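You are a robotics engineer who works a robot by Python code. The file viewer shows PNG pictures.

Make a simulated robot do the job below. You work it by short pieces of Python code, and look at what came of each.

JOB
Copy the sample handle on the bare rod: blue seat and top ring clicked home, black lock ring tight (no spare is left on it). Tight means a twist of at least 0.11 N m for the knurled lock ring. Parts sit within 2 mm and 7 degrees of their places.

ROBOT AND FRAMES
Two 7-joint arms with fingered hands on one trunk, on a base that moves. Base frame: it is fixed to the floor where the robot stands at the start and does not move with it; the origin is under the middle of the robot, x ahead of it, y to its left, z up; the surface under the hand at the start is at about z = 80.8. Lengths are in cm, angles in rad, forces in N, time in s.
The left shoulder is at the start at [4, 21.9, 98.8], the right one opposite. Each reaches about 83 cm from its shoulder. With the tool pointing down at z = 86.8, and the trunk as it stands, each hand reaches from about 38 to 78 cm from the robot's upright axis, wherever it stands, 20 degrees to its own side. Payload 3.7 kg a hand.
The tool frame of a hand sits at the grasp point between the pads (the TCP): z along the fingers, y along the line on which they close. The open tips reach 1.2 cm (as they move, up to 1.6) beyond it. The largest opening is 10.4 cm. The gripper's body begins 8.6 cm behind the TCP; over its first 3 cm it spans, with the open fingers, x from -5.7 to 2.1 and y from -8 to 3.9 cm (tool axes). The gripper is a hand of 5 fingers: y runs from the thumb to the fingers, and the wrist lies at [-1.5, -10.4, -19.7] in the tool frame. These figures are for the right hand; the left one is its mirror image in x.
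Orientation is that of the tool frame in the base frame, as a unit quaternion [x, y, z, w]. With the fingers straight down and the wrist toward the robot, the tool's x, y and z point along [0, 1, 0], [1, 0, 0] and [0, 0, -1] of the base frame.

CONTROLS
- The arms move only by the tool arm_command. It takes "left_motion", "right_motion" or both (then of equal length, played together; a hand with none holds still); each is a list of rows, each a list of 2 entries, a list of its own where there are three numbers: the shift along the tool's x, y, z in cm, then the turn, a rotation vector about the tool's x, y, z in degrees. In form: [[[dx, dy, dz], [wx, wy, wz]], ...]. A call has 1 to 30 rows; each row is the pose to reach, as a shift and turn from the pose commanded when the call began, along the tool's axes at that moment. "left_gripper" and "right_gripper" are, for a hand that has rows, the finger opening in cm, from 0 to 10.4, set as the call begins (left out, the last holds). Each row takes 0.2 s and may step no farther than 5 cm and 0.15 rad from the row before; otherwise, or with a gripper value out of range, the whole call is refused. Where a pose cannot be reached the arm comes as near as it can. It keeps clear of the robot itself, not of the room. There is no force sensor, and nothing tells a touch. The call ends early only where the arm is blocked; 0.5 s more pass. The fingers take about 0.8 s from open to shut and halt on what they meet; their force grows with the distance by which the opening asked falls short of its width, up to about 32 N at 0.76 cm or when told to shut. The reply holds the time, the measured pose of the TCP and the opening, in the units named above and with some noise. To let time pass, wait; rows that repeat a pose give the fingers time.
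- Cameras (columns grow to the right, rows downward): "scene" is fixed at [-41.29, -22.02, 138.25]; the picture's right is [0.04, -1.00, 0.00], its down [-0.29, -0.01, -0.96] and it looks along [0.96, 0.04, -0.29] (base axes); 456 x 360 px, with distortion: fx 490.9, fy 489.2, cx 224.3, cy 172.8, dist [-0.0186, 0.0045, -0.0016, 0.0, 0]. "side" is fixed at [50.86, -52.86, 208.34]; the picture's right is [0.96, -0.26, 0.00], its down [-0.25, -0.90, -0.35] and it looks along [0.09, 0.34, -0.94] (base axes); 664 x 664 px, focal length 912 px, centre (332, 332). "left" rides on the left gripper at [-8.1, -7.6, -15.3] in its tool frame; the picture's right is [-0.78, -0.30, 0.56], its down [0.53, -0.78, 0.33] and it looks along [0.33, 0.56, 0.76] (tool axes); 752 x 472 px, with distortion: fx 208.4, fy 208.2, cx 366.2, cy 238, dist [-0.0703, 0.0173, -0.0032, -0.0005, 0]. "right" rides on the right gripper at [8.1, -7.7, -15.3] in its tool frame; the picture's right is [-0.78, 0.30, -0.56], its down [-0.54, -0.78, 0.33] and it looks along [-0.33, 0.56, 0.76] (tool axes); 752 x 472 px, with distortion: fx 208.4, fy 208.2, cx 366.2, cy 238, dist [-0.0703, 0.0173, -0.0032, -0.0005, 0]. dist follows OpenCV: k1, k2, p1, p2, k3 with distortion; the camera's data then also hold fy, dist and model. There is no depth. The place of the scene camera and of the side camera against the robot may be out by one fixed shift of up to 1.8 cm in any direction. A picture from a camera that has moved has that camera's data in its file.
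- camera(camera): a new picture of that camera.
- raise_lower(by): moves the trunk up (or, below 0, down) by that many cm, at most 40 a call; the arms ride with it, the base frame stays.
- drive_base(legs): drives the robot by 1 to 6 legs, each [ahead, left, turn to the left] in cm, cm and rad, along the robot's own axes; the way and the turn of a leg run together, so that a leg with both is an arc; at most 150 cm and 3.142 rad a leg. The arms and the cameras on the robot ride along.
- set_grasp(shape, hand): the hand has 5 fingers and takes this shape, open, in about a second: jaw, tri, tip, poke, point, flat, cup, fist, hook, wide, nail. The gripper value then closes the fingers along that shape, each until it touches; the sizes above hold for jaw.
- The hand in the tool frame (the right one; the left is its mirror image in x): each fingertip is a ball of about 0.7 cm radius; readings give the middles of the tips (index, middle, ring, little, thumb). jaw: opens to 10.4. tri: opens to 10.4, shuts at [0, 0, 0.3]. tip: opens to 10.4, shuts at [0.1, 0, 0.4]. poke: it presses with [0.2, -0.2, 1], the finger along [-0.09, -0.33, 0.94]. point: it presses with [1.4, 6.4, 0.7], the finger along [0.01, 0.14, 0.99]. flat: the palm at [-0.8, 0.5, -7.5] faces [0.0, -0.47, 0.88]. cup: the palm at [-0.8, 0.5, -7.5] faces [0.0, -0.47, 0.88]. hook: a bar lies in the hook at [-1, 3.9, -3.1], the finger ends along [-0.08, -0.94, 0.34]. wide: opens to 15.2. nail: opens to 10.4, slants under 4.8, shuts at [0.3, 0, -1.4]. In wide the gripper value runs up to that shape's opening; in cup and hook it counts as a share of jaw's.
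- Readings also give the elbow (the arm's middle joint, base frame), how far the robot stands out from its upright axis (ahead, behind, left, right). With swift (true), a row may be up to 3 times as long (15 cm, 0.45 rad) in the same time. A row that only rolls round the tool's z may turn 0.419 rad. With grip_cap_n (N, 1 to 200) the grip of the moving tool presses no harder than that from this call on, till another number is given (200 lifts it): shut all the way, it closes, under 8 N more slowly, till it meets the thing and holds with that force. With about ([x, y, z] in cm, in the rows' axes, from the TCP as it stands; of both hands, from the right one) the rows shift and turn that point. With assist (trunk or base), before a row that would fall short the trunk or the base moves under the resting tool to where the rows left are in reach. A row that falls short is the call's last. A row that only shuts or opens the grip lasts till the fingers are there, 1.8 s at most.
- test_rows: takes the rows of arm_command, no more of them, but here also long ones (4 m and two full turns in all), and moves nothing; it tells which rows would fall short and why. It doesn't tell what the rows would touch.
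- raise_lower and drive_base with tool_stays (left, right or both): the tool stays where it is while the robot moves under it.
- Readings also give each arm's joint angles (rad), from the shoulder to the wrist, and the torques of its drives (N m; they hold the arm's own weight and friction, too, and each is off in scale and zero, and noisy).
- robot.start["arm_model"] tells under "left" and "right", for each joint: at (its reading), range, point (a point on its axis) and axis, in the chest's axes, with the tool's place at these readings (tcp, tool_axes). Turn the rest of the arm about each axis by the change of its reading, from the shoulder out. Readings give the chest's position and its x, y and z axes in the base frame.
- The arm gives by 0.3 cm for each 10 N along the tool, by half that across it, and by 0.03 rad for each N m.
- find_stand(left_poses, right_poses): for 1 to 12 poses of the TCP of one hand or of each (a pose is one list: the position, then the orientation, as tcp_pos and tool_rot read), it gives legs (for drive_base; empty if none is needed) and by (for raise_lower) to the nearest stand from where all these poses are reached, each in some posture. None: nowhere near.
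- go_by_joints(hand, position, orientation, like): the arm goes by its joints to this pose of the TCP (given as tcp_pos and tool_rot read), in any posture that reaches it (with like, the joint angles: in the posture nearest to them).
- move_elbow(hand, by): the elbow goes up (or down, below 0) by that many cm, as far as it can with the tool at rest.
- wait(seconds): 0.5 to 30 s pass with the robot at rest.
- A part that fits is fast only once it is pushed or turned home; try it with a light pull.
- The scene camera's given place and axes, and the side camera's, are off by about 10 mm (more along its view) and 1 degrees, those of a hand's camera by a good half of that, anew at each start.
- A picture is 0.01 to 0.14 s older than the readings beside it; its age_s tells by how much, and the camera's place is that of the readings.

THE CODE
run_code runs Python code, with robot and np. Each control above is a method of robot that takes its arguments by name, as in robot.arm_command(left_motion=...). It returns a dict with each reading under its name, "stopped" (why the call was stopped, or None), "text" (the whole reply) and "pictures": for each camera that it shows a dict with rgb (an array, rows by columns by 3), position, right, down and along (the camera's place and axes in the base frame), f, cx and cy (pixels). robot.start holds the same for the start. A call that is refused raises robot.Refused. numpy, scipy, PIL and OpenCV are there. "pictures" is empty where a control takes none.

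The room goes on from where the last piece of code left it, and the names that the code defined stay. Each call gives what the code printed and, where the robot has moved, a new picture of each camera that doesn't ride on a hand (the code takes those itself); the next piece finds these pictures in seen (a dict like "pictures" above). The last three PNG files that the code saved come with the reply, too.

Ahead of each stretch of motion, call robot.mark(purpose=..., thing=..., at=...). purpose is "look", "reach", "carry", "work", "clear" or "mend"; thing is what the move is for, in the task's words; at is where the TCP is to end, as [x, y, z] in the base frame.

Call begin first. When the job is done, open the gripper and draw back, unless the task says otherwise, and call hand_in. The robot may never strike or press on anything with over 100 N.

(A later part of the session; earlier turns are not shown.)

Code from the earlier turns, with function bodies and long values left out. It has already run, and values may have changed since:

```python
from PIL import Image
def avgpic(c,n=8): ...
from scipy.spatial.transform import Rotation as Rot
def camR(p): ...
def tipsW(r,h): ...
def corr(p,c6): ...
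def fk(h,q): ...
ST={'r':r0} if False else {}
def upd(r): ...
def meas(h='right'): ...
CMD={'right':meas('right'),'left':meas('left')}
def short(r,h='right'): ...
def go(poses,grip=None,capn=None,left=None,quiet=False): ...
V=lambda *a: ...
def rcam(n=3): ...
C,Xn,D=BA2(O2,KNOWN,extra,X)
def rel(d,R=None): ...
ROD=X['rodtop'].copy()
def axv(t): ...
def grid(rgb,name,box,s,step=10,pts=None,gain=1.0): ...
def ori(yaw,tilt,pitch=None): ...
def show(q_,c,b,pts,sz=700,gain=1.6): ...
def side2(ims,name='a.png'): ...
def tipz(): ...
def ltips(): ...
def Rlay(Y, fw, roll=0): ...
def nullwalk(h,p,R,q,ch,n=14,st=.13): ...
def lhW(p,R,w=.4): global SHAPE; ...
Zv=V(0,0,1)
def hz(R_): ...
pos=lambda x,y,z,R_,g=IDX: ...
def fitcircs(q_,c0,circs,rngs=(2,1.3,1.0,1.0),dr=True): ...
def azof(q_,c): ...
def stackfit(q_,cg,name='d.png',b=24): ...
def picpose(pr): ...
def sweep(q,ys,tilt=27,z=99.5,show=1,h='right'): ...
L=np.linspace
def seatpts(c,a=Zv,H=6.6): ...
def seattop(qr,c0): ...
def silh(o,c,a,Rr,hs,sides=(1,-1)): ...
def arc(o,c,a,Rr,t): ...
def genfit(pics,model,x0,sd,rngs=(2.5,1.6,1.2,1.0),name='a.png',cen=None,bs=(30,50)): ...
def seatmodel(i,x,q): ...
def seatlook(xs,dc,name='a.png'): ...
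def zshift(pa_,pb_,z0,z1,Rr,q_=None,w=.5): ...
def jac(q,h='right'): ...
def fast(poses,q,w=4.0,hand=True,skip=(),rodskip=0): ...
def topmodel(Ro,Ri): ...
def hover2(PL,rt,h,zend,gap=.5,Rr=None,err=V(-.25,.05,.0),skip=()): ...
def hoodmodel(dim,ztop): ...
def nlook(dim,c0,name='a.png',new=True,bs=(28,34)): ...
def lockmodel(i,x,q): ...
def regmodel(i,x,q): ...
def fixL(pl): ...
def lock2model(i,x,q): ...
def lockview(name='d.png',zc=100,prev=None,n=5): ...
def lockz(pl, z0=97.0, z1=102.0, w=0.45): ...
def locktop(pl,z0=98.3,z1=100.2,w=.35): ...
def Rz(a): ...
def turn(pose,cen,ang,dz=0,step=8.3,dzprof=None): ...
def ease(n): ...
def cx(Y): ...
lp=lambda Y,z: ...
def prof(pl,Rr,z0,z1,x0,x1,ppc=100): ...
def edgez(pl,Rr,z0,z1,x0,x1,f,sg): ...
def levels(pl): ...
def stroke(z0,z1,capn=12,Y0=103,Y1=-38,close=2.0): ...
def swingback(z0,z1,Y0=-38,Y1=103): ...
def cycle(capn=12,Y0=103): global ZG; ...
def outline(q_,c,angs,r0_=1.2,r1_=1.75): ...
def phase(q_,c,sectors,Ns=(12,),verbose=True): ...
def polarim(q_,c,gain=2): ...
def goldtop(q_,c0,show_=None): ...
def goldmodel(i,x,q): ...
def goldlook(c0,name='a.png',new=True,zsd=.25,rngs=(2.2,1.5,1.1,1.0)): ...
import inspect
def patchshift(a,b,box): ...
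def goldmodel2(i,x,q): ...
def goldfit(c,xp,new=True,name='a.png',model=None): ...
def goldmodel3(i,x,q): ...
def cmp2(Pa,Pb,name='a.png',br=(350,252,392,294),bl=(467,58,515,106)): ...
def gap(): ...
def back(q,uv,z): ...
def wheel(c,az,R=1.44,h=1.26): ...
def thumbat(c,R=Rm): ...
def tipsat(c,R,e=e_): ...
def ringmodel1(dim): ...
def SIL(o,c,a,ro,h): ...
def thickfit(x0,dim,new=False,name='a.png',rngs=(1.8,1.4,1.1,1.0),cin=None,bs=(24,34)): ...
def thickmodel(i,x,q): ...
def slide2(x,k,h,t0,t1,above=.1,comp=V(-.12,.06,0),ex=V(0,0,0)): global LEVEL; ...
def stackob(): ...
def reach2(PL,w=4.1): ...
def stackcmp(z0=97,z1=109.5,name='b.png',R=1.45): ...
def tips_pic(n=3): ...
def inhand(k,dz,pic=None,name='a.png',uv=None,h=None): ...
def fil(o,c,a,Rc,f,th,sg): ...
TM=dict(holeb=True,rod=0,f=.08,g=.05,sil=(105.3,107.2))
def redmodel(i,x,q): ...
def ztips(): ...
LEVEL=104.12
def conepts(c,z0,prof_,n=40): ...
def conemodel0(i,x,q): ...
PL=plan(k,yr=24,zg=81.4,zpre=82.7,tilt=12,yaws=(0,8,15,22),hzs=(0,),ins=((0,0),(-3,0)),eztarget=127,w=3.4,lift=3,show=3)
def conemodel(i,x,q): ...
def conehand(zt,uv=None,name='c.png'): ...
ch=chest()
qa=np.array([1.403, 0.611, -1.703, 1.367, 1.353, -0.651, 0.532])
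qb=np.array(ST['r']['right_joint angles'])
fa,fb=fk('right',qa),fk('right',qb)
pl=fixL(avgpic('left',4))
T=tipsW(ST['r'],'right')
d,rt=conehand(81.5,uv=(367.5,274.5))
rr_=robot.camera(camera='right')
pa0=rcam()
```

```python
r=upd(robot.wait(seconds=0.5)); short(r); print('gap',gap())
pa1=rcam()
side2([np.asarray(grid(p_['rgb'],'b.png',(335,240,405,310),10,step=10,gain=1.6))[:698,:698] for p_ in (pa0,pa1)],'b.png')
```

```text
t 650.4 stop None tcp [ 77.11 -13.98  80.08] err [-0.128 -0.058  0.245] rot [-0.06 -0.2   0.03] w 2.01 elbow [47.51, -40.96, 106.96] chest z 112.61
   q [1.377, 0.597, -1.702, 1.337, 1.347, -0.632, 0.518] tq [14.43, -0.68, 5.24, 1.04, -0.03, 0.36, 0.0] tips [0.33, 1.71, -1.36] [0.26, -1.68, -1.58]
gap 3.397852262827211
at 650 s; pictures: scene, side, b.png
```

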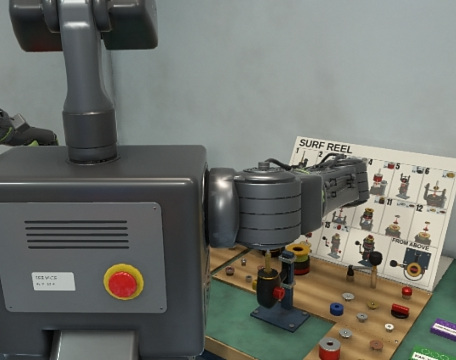

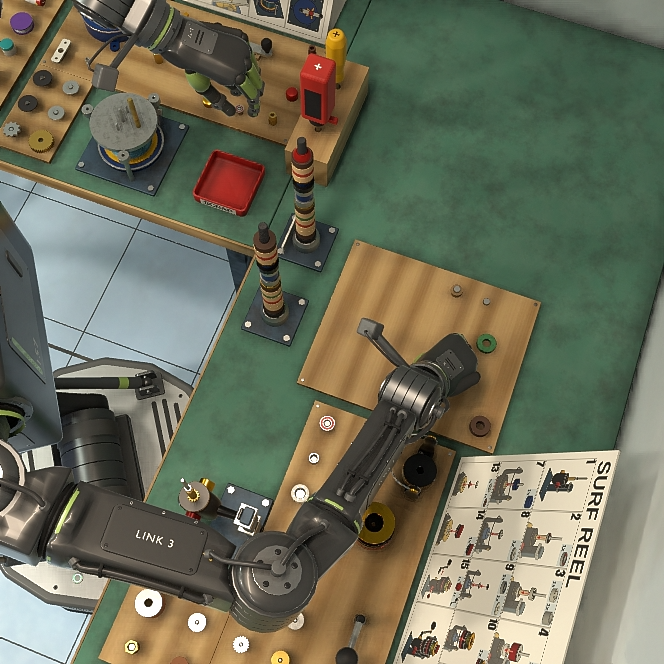

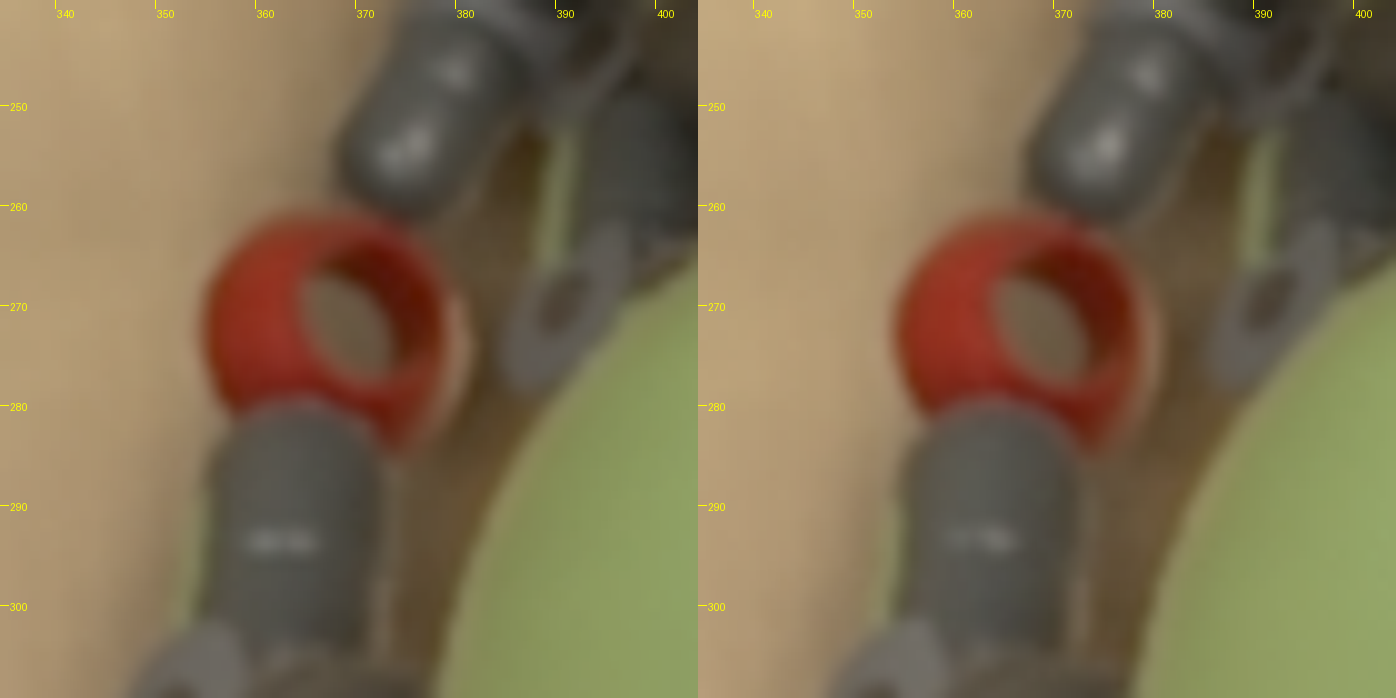

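```python
robot.mark(purpose='carry',thing='top ring',at=np.round(V(ROD[0],ROD[1],LEVEL+.98)-ori(24,12)@rt,1).tolist())
r=go([rel([0,0,.5]),rel([0,0,1.1]),rel([0,0,1.8])]); print('gap',gap())
pa2=rcam()
side2([np.asarray(grid(p_['rgb'],'b.png',(335,240,405,310),10,step=10,gain=1.6))[:698,:698] for p_ in (pa1,pa2)],'b.png')
```

```text
t 651.5 stop None tcp [ 77.11 -13.97  81.73] err [-0.128 -0.048  0.095] rot [-0.06 -0.2   0.03] w 1.94 elbow [47.53, -41.55, 108.08] chest z 112.33
   q [1.435, 0.609, -1.731, 1.37, 1.379, -0.648, 0.534] tq [15.87, -0.06, 6.38, 0.44, 0.04, 0.58, -0.06] tips [0.33, 1.71, -1.36] [0.3, -1.76, -1.47]
gap 3.4718726935185855
at 651 s; pictures: scene, side, b.png
```

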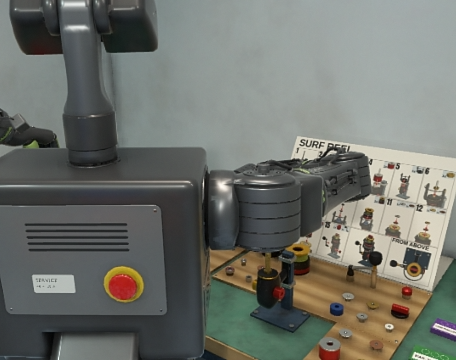

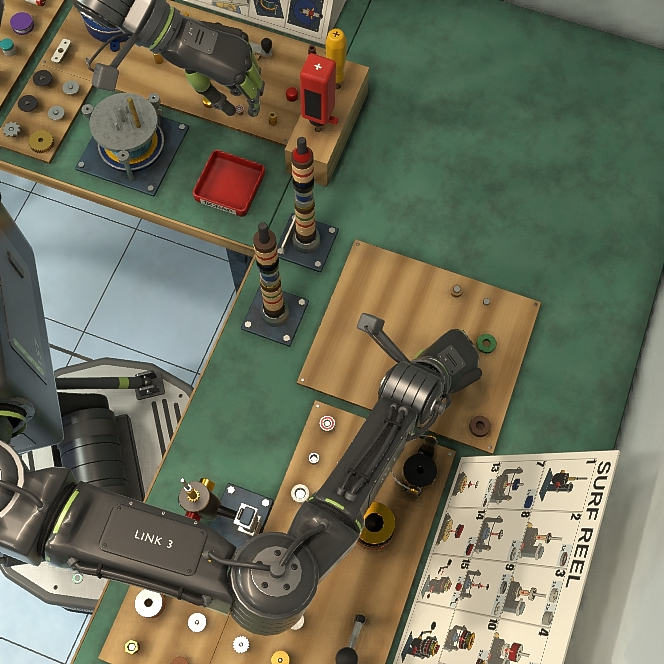

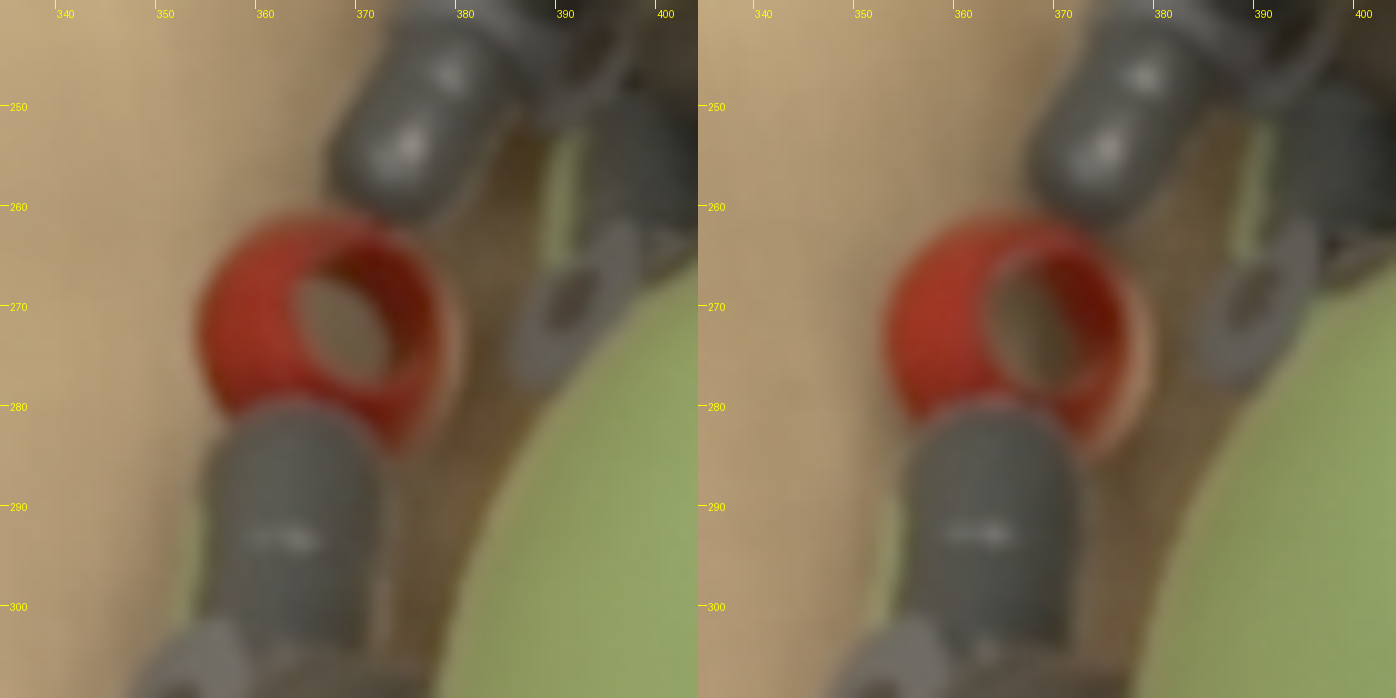

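```python
r=go([rel([-.2,0,.9]),rel([-.5,.2,1.8])]); print('gap',gap())
pa3=rcam(); print(patchshift(pa1,pa2,(354,262,378,279)),patchshift(pa2,pa3,(354,262,378,279)))
side2([np.asarray(grid(p_['rgb'],'b.png',(335,240,405,310),10,step=10,gain=1.6))[:698,:698] for p_ in (pa2,pa3)],'b.png')
```

```text
t 652.2 stop None tcp [ 76.59 -13.67  83.48] err [-0.148  0.052  0.045] rot [-0.06 -0.2   0.03] w 1.94 elbow [47.57, -42.15, 109.07] chest z 112.34
   q [1.464, 0.628, -1.719, 1.415, 1.37, -0.682, 0.565] tq [15.89, -0.54, 6.45, 0.65, 0.05, 0.51, -0.04] tips [0.33, 1.71, -1.36] [0.3, -1.76, -1.47]
gap 3.4718726935185855
(array([-1.52,  0.73]), 7.7) (array([ 0.01, -0.3 ]), 7.3)
at 652 s; pictures: scene, side, b.png
```

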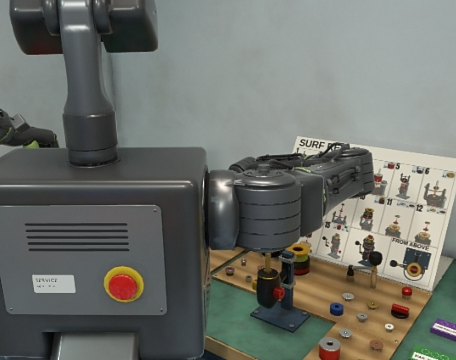

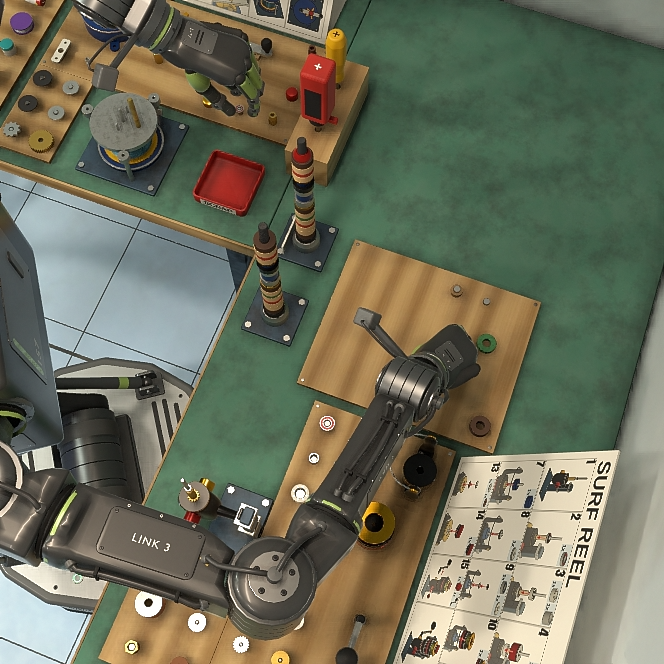

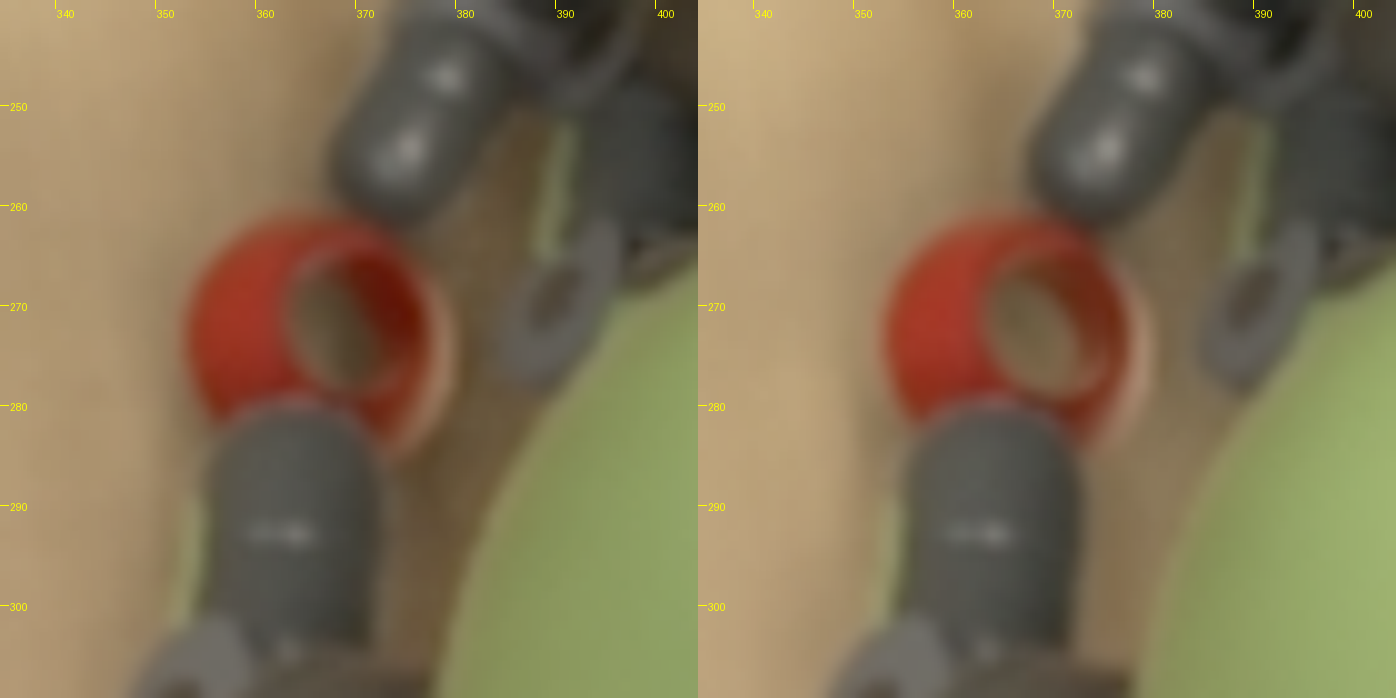

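```python
PL['lift']=1.2; h=.98; rt=V(.42,.13,-1.62); LEVEL=105.42
Rr=ori(26,12)
r=hover2(PL,rt,h,LEVEL+h,gap=.55,Rr=Rr,err=V(-.17,.05,-.1))
print('gap',gap())
ST['pics']=(avgpic('right',4),avgpic('left',4))
pp,Rp=picpose(ST['pics'][0]); c0=pp+Rp@rt; print(c0-ROD)
side2([show(corr(ST['pics'][0],C['right']),c0,28,None,700,1.6),show(fixL(ST['pics'][1]),c0,30,conepts(c0,c0[2]-h,[(0,1.19),(h,.62)],24),700,1.6)],'b.png')
```

```text
16 {'arm': 6.5, 'rod': 5.1, 'hand': 6.8, 'part': 4.84, 'mg': 0.51, 'q6': 0.7, 'er': 0.0, 'ez': 124.5} over top 2.3
t 655.9 stop None tcp [ 56.7   -0.34 108.74] err [-0.258  0.013 -0.106] rot [ 0.12 -0.17  0.11] w 1.94 elbow [46.17, -38.97, 124.29] chest z 112.28
   q [2.005, 0.524, -1.503, 2.019, 1.529, -1.197, 1.223] tq [11.67, -0.2, 5.77, -1.37, -0.6, 0.44, -0.02] tips [0.33, 1.71, -1.36] [0.3, -1.76, -1.47]
gap 3.4718726935185855
[ 0.096 -0.011  1.356]
at 656 s; pictures: scene, side, a.png, b.png
```

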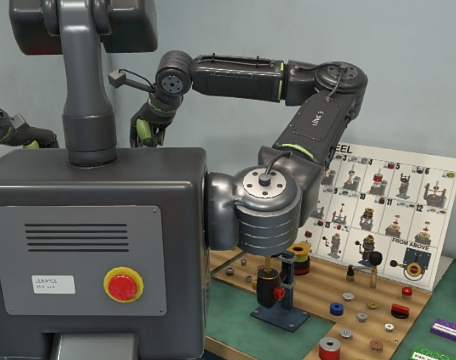

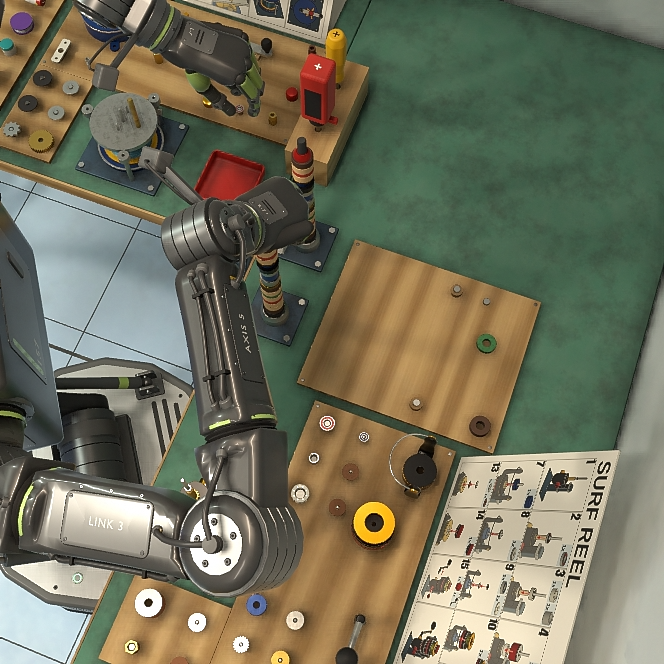

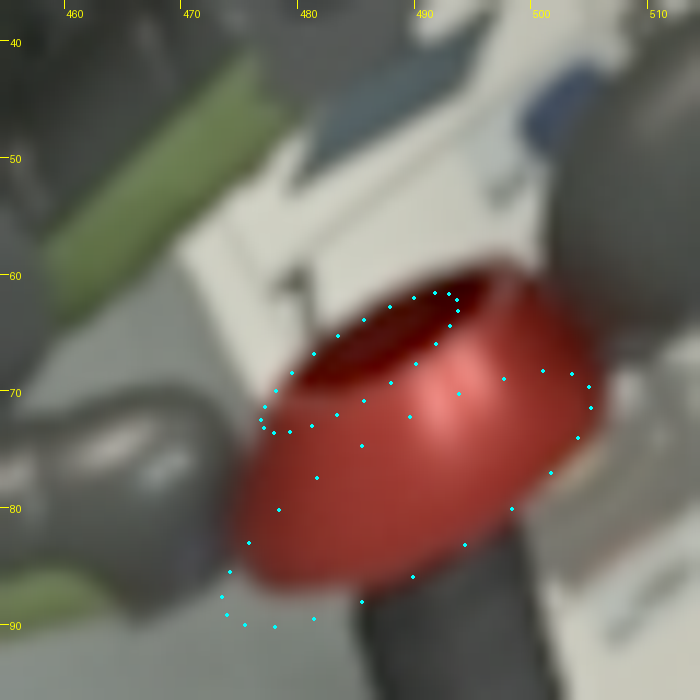

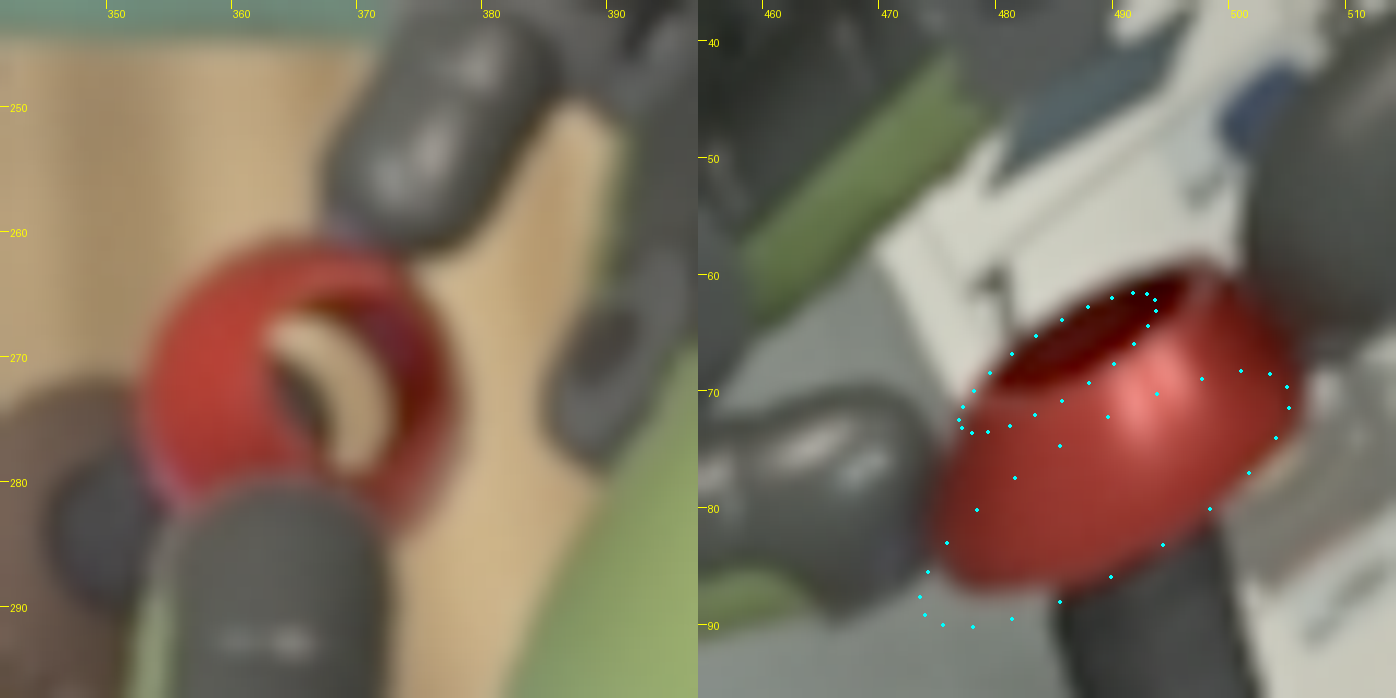

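```python
def conemodel2(i,x,q):
    c=x[:3]; a=axv(x[3:5]); o=q['position']; ro,ri,h,rr_=x[5:9]
    if i==0:
        m=[arc(o,c-(h-.05)*a,a,ro,L(-1.8,-.25,24)),arc(o,c-.02*a,a,ri,np.r_[L(-3.1,.3,24),L(1.5,3.1,10)])]
        if TM['holeb']: m.append(arc(o,c-(h-.02)*a,a,ri,np.pi+L(-.9,.9,16)))
        if TM['rod']: m.append(arc(o,ROD-[0,0,.03],Zv,rr_,np.pi+L(-TM['rod'],TM['rod'],14)))
        if TM.get('base'): m.append(arc(o,V(*ROD[:2],LEVEL),Zv,1.43,L(-2.2,-1.2,12)))
        return m
    return [arc(o,c-(h-.04)*a,a,ro,L(-1.45,1.45,36)),arc(o,c-.02*a,a,ri,L(-1.6,1.6,24)),arc(o,c-.02*a,a,.74,np.pi+L(-1.2,1.2,20))]
exec(inspect.getsource(thickfit).replace('def thickfit(','def conefit(').replace('thickmodel','conemodel2').replace('.06,.06,.015','.1,.1,.015'))
TM.update(holeb=True,rod=.6,base=False)
q_=corr(ST['pics'][0],C['right']); cz=c0[2]+.15; cin=camR(q_)@(back(q_,V(369.8,271.0),cz)-np.array(q_['position']))
for d in ((-.1,-.08,.15),(-.15,-.15,.1),(-.05,-.1,.2)):
    y=conefit(np.r_[c0+V(*d),-.05,0],(1.185,.61,.96),cin=cin,rngs=(2.4,1.8,1.3,1.0),bs=(22,28))
```

```text
bottom off [ 0.049 -0.146] gap 0.39 tilt [-5.2 -2.4] dims [1.19 0.6  1.   0.52] cam [-0.03  0.09  0.04] sd [0.019 0.025 0.016] cost 39 [78. 79.]
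bottom off [ 0.051 -0.152] gap 0.39 tilt [-5.1 -2.3] dims [1.19 0.6  1.   0.52] cam [-0.02 -0.    0.05] sd [0.019 0.026 0.016] cost 39 [78. 79.]
bottom off [ 0.051 -0.147] gap 0.39 tilt [-5.2 -2.4] dims [1.19 0.6  1.   0.52] cam [-0.09  0.12  0.04] sd [0.019 0.025 0.016] cost 40 [78. 79.]
at 656 s; pictures: a.png
```

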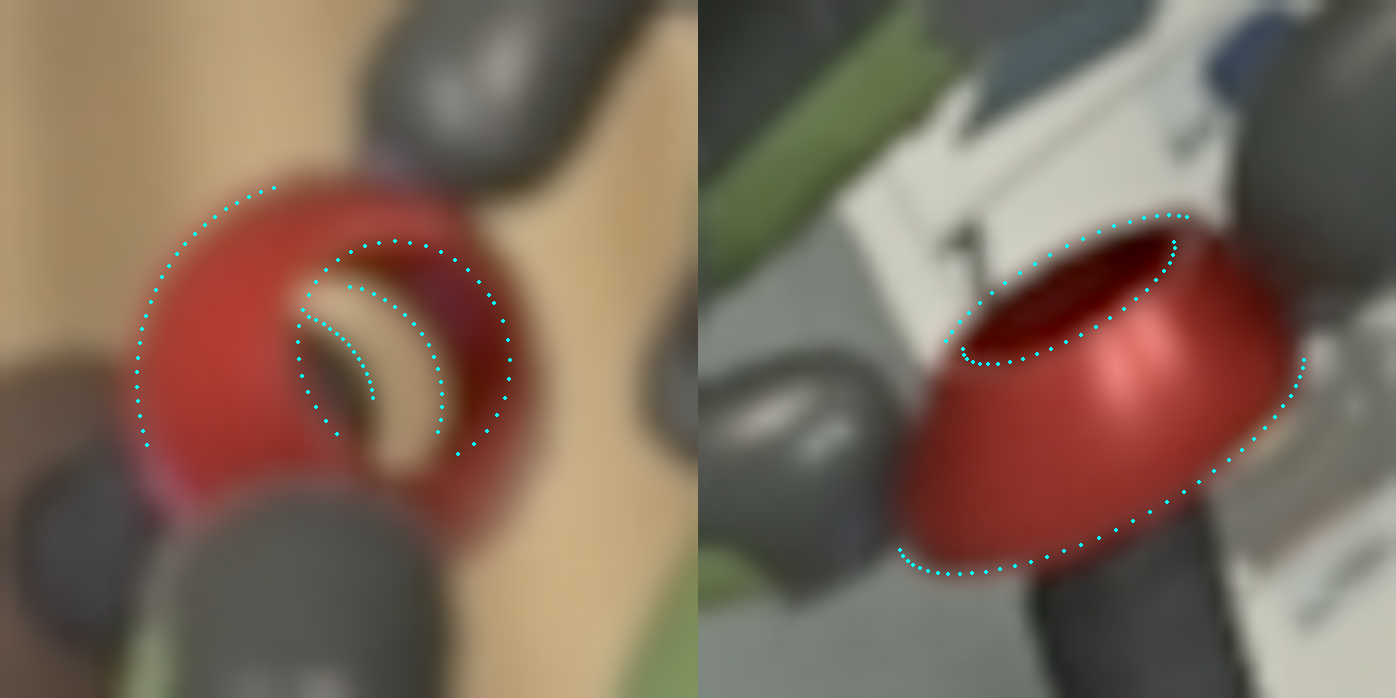

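```python
cin=ST['cin']; y0=y.copy(); a=axv(y[3:5]); bot=y[:3]-y[7]*a
ax_=np.cross(a,Zv); Rc=Rot.from_rotvec(ax_/np.linalg.norm(ax_)*np.arcsin(np.linalg.norm(ax_))*.95)
p_,R_=CMD['right']; pm,Rm_=meas(); off=bot-(pm+ (pp-pm)*.5)      # bottom centre from the TCP
d=V(ROD[0]-bot[0],ROD[1]-bot[1],-.2)
pa=[]
for t in (.5,.9,1):
    Rt=Rot.from_rotvec(Rc.as_rotvec()*t).as_matrix(); pa.append((p_+off+d*t-Rt@off,Rt@R_))
r=go(pa)
bn=bot+d
y=conefit(np.r_[bn+[0,0,1],0,0],(1.19,.6,1.0),new=True,cin=cin,rngs=(2.4,1.8,1.3,1.0),bs=(22,28),name=None)
y=conefit(y,(1.19,.6,1.0),cin=cin,bs=(22,28))
```

```text
t 656.8 stop None tcp [ 56.76  -0.1  108.73] err [-0.094  0.13   0.07 ] rot [-0.25 -0.16 -0.02] w 1.94 elbow [47.33, -37.74, 124.58] chest z 112.28
   q [2.002, 0.483, -1.497, 1.937, 1.625, -1.248, 1.162] tq [12.14, -0.86, 5.95, -1.94, -0.31, 0.26, -0.03] tips [0.33, 1.71, -1.36] [0.3, -1.76, -1.47]
bottom off [0.021 0.011] gap 0.26 tilt [-0.3  0.4] dims [1.19 0.6  1.01 0.52] cam [ 0.02 -0.02  0.1 ] sd [0.017 0.023 0.016] cost 40 [77. 79.]
bottom off [0.022 0.013] gap 0.26 tilt [-0.3  0.3] dims [1.19 0.6  1.01 0.52] cam [-0.01  0.02  0.09] sd [0.017 0.023 0.016] cost 40 [77. 79.]
at 657 s; pictures: scene, side, a.png
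```

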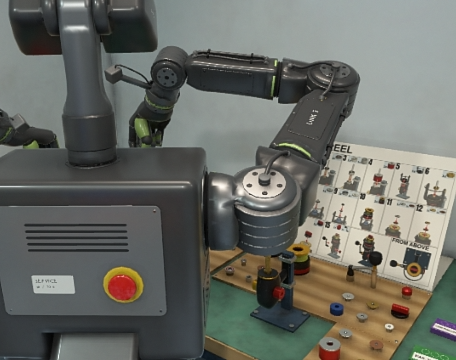

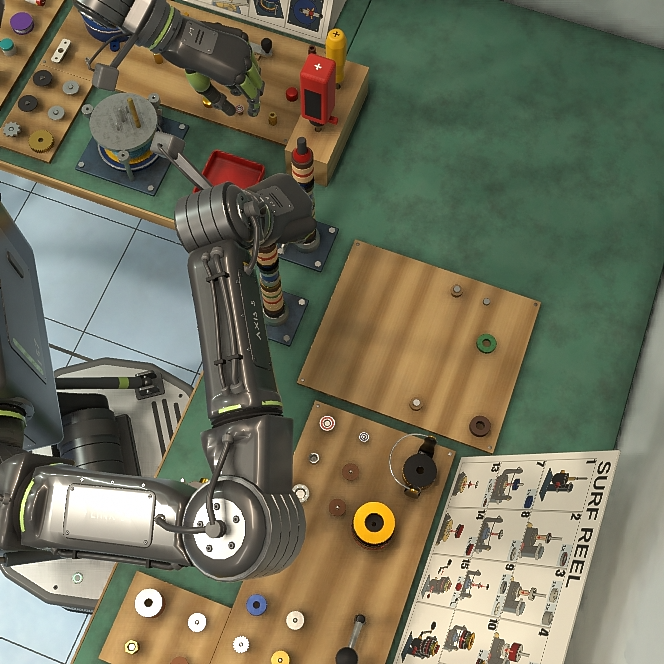

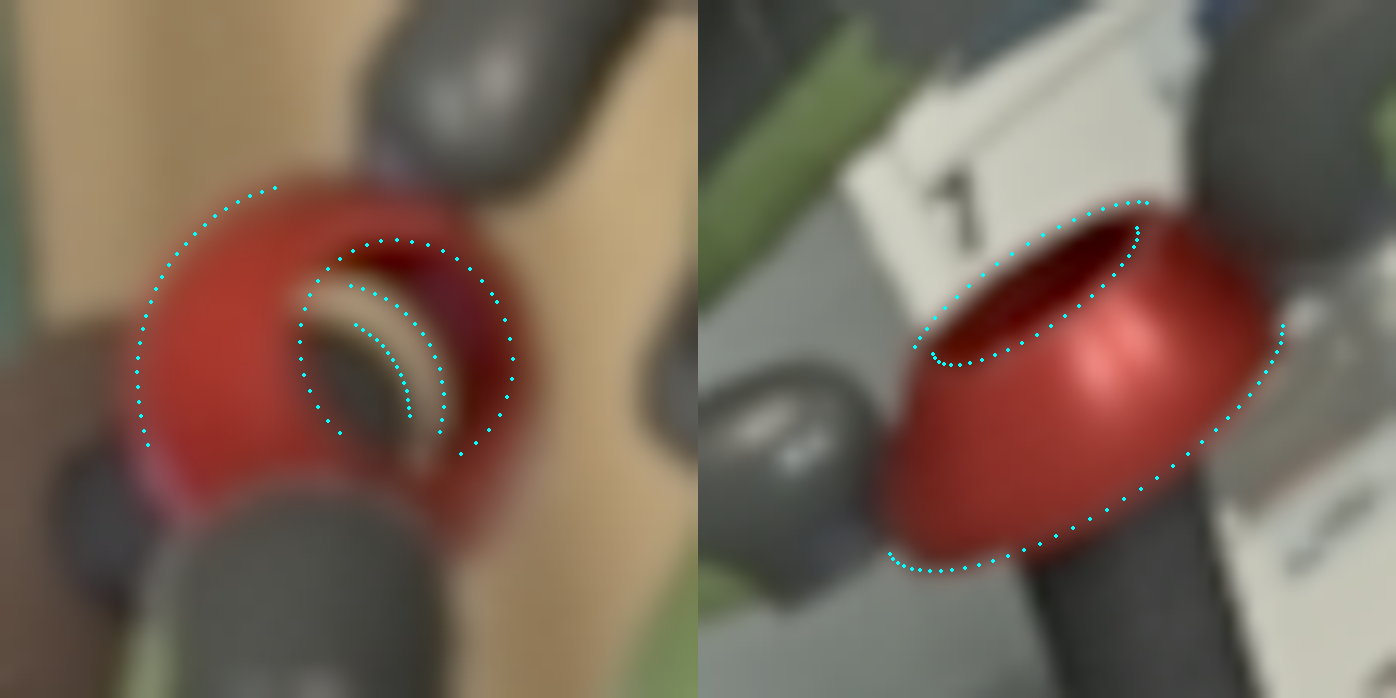

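```python
y0=y.copy(); d=V(-.02,-.01,-.25); cin=ST['cin']
r=go([rel(d*[1,1,.6]),rel(d)],quiet=True)
TM.update(rod=.8)
y=conefit(np.r_[y0[:3]+d,y0[3:5]],(1.19,.6,1.0),new=True,cin=cin,bs=(22,28),name=None)
y=conefit(y,(1.19,.6,1.0),cin=cin,bs=(22,28))
```

```text
bottom off [-0.084  0.078] gap 0.03 tilt [0.2 0.1] dims [1.18 0.59 1.01 0.53] cam [-0.09  0.    0.05] sd [0.017 0.022 0.016] cost 43 [75. 79.]
bottom off [-0.089  0.082] gap 0.03 tilt [0.2 0.1] dims [1.18 0.6  1.01 0.53] cam [-0.    0.02  0.05] sd [0.017 0.022 0.016] cost 42 [75. 79.]
at 657 s; pictures: scene, side, a.png
```

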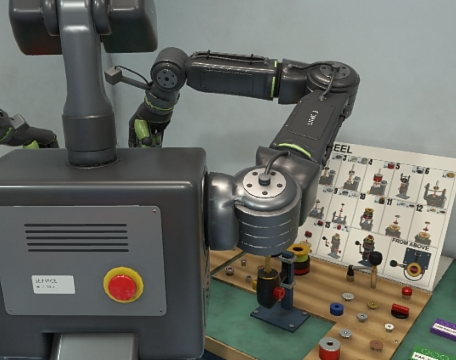

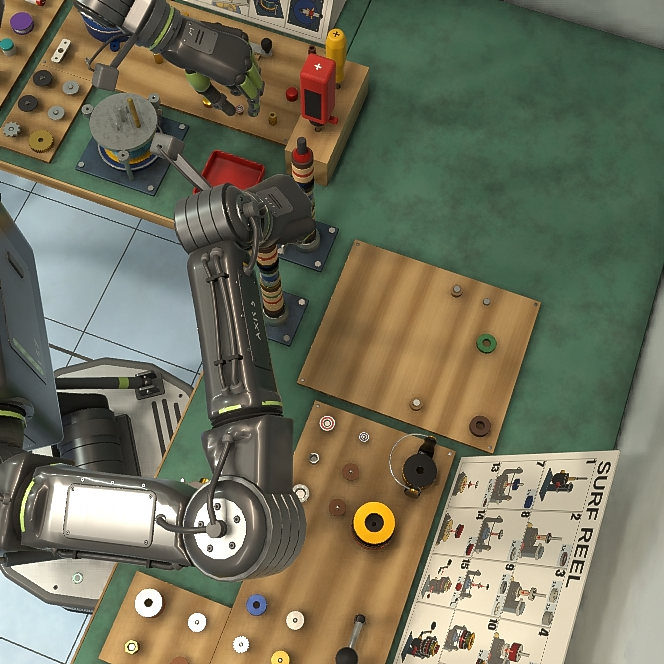

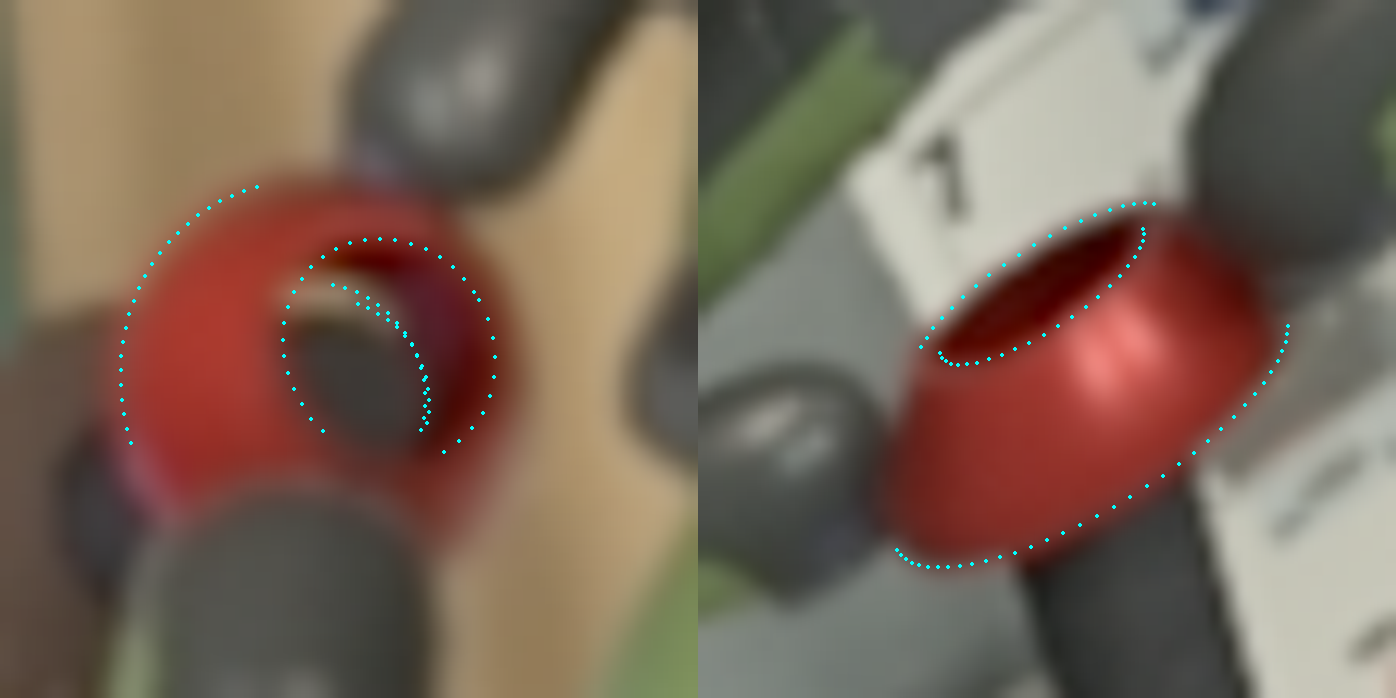

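```python
y0=y.copy(); d=V(.065,-.065,-.01)
r=go([rel(d),rel(d)],quiet=True)
y=conefit(np.r_[y0[:3]+d,y0[3:5]],(1.19,.6,1.0),new=True,cin=cin,bs=(22,28),name=None)
y=conefit(y,(1.19,.6,1.0),cin=cin,bs=(22,28))
```

```text
bottom off [-0.088  0.131] gap 0.10 tilt [-0.1  0.4] dims [1.17 0.6  0.99 0.54] cam [-0.1  -0.04  0.08] sd [0.017 0.023 0.016] cost 48 [79. 80.]
bottom off [-0.094  0.141] gap 0.10 tilt [-0.1  0.3] dims [1.17 0.6  1.   0.54] cam [-0.01  0.02  0.08] sd [0.017 0.023 0.016] cost 47 [78. 80.]
at 658 s; pictures: scene, side, a.png
```

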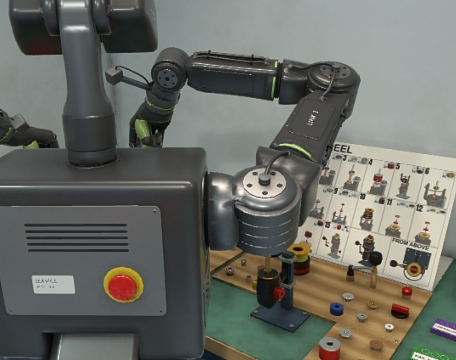

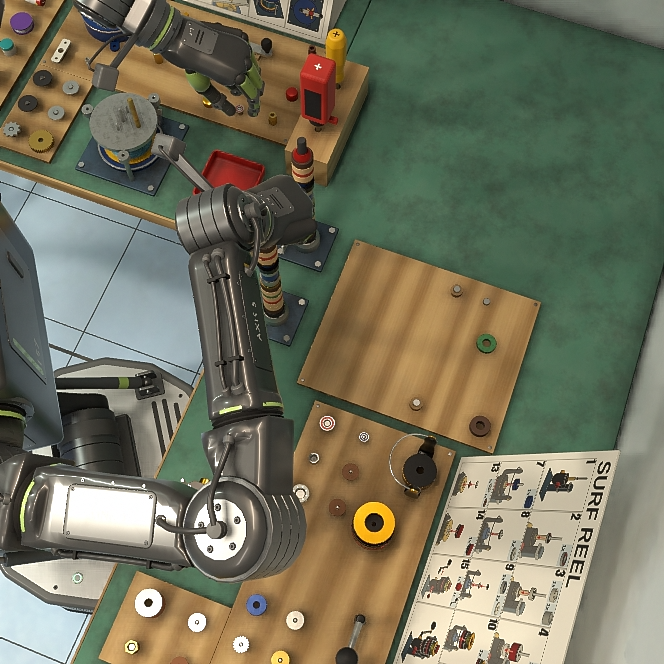

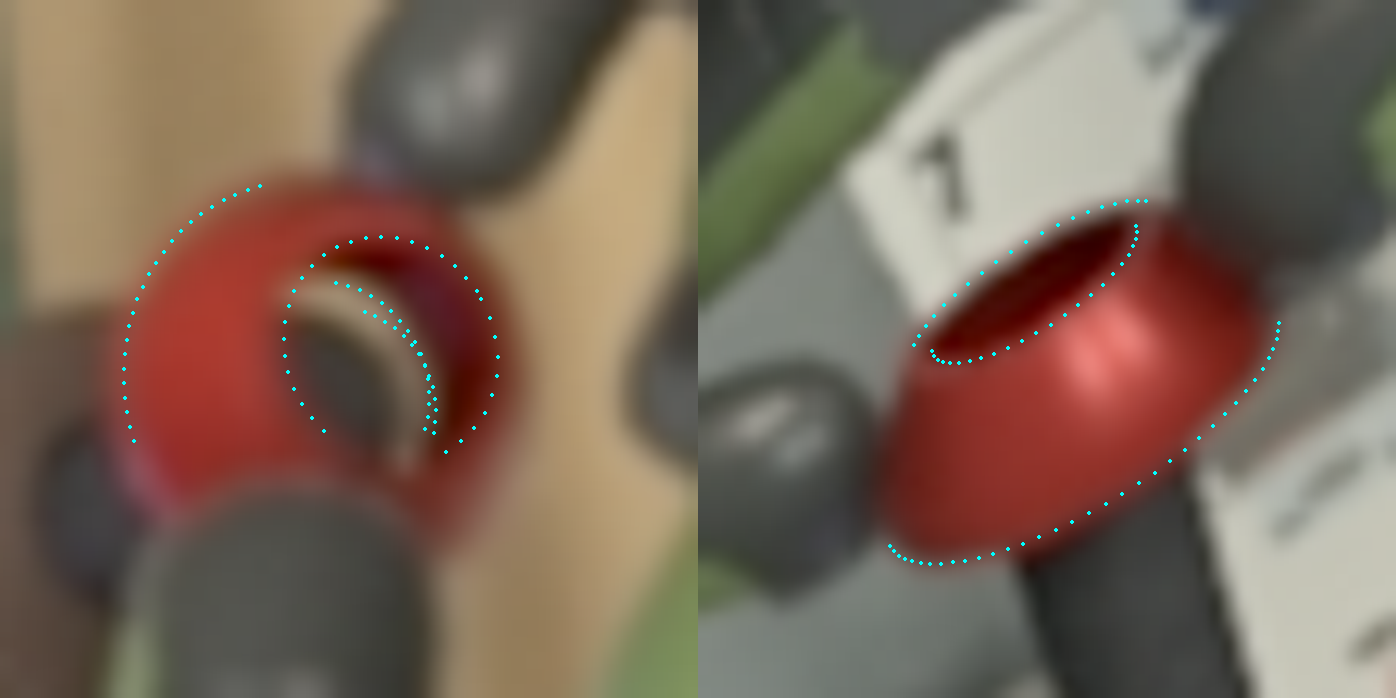

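```python
for d in ((.08,-.04,.02),(.12,-.08,0.0),(.06,-.0,.05)):
    y=conefit(np.r_[ROD+V(*d)+[0,0,1.0],0,0],(1.19,.6,1.0),cin=cin,bs=(22,28),rngs=(1.3,1.1,1.0))
```

```text
bottom off [ 0.095 -0.045] gap 0.01 tilt [-0.9  0.5] dims [1.19 0.6  1.01 0.52] cam [-0.    0.    0.09] sd [0.016 0.021 0.015] cost 41 [78. 80.]
bottom off [ 0.096 -0.049] gap 0.00 tilt [-0.8  0.5] dims [1.19 0.6  1.01 0.52] cam [-0.04 -0.01  0.09] sd [0.017 0.021 0.015] cost 41 [78. 80.]
bottom off [ 0.094 -0.041] gap 0.01 tilt [-0.9  0.4] dims [1.19 0.6  1.01 0.52] cam [0.03 0.03 0.09] sd [0.016 0.02  0.015] cost 41 [78. 80.]
at 658 s; pictures: a.png
```

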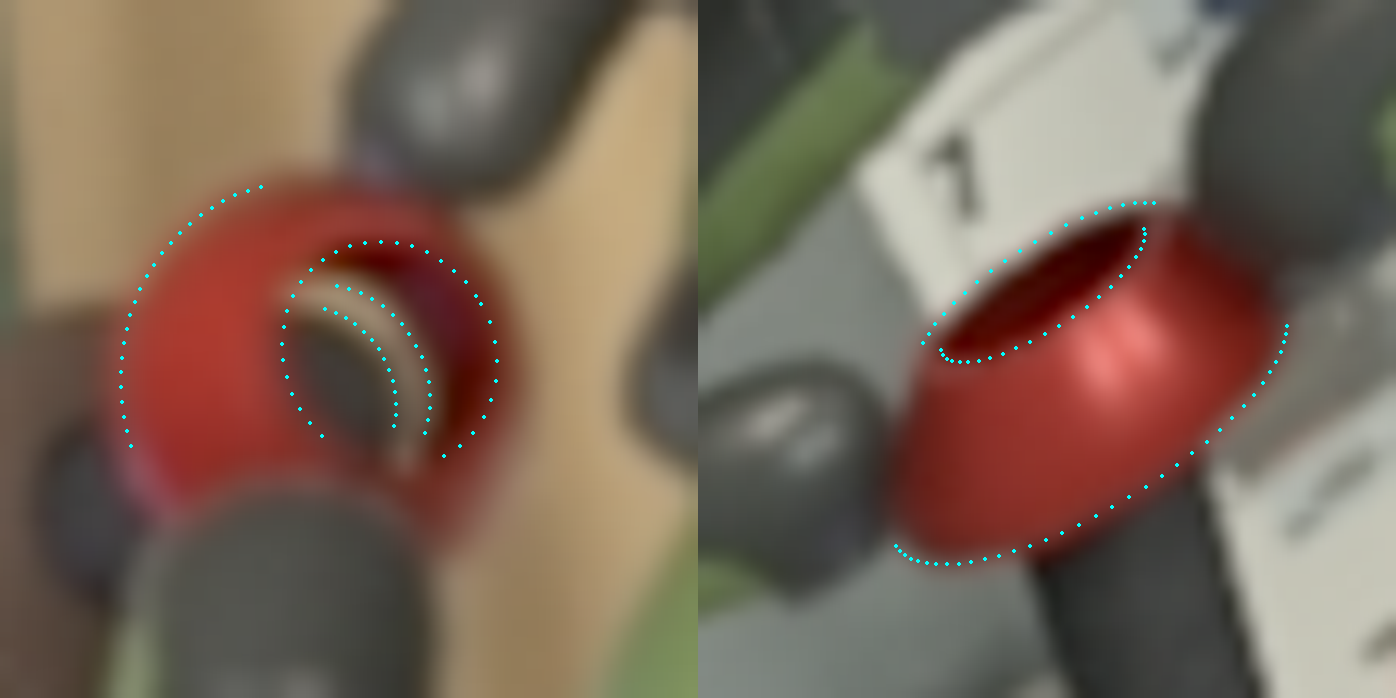

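```python
y0=y.copy(); d=V(-.07,.035,-.25); P10=ST['pics']
r=go([rel(d*[1,1,0]),rel(d*[1,1,.4]),rel(d)],quiet=True)
TM.update(holeb=False)
y=conefit(np.r_[y0[:3]+d,y0[3:5]],(1.19,.6,1.0),new=True,cin=cin,bs=(22,28),rngs=(1.6,1.2,1.0)); print(gap())
```

```text
bottom off [ 0.006 -0.017] gap -0.21 tilt [0.7 1.8] dims [1.18 0.59 1.02 0.53] cam [ 0.05 -0.01  0.08] sd [0.017 0.023 0.016] cost 26 [61. 79.]
3.4718726935185855
at 659 s; pictures: scene, side, a.png
```

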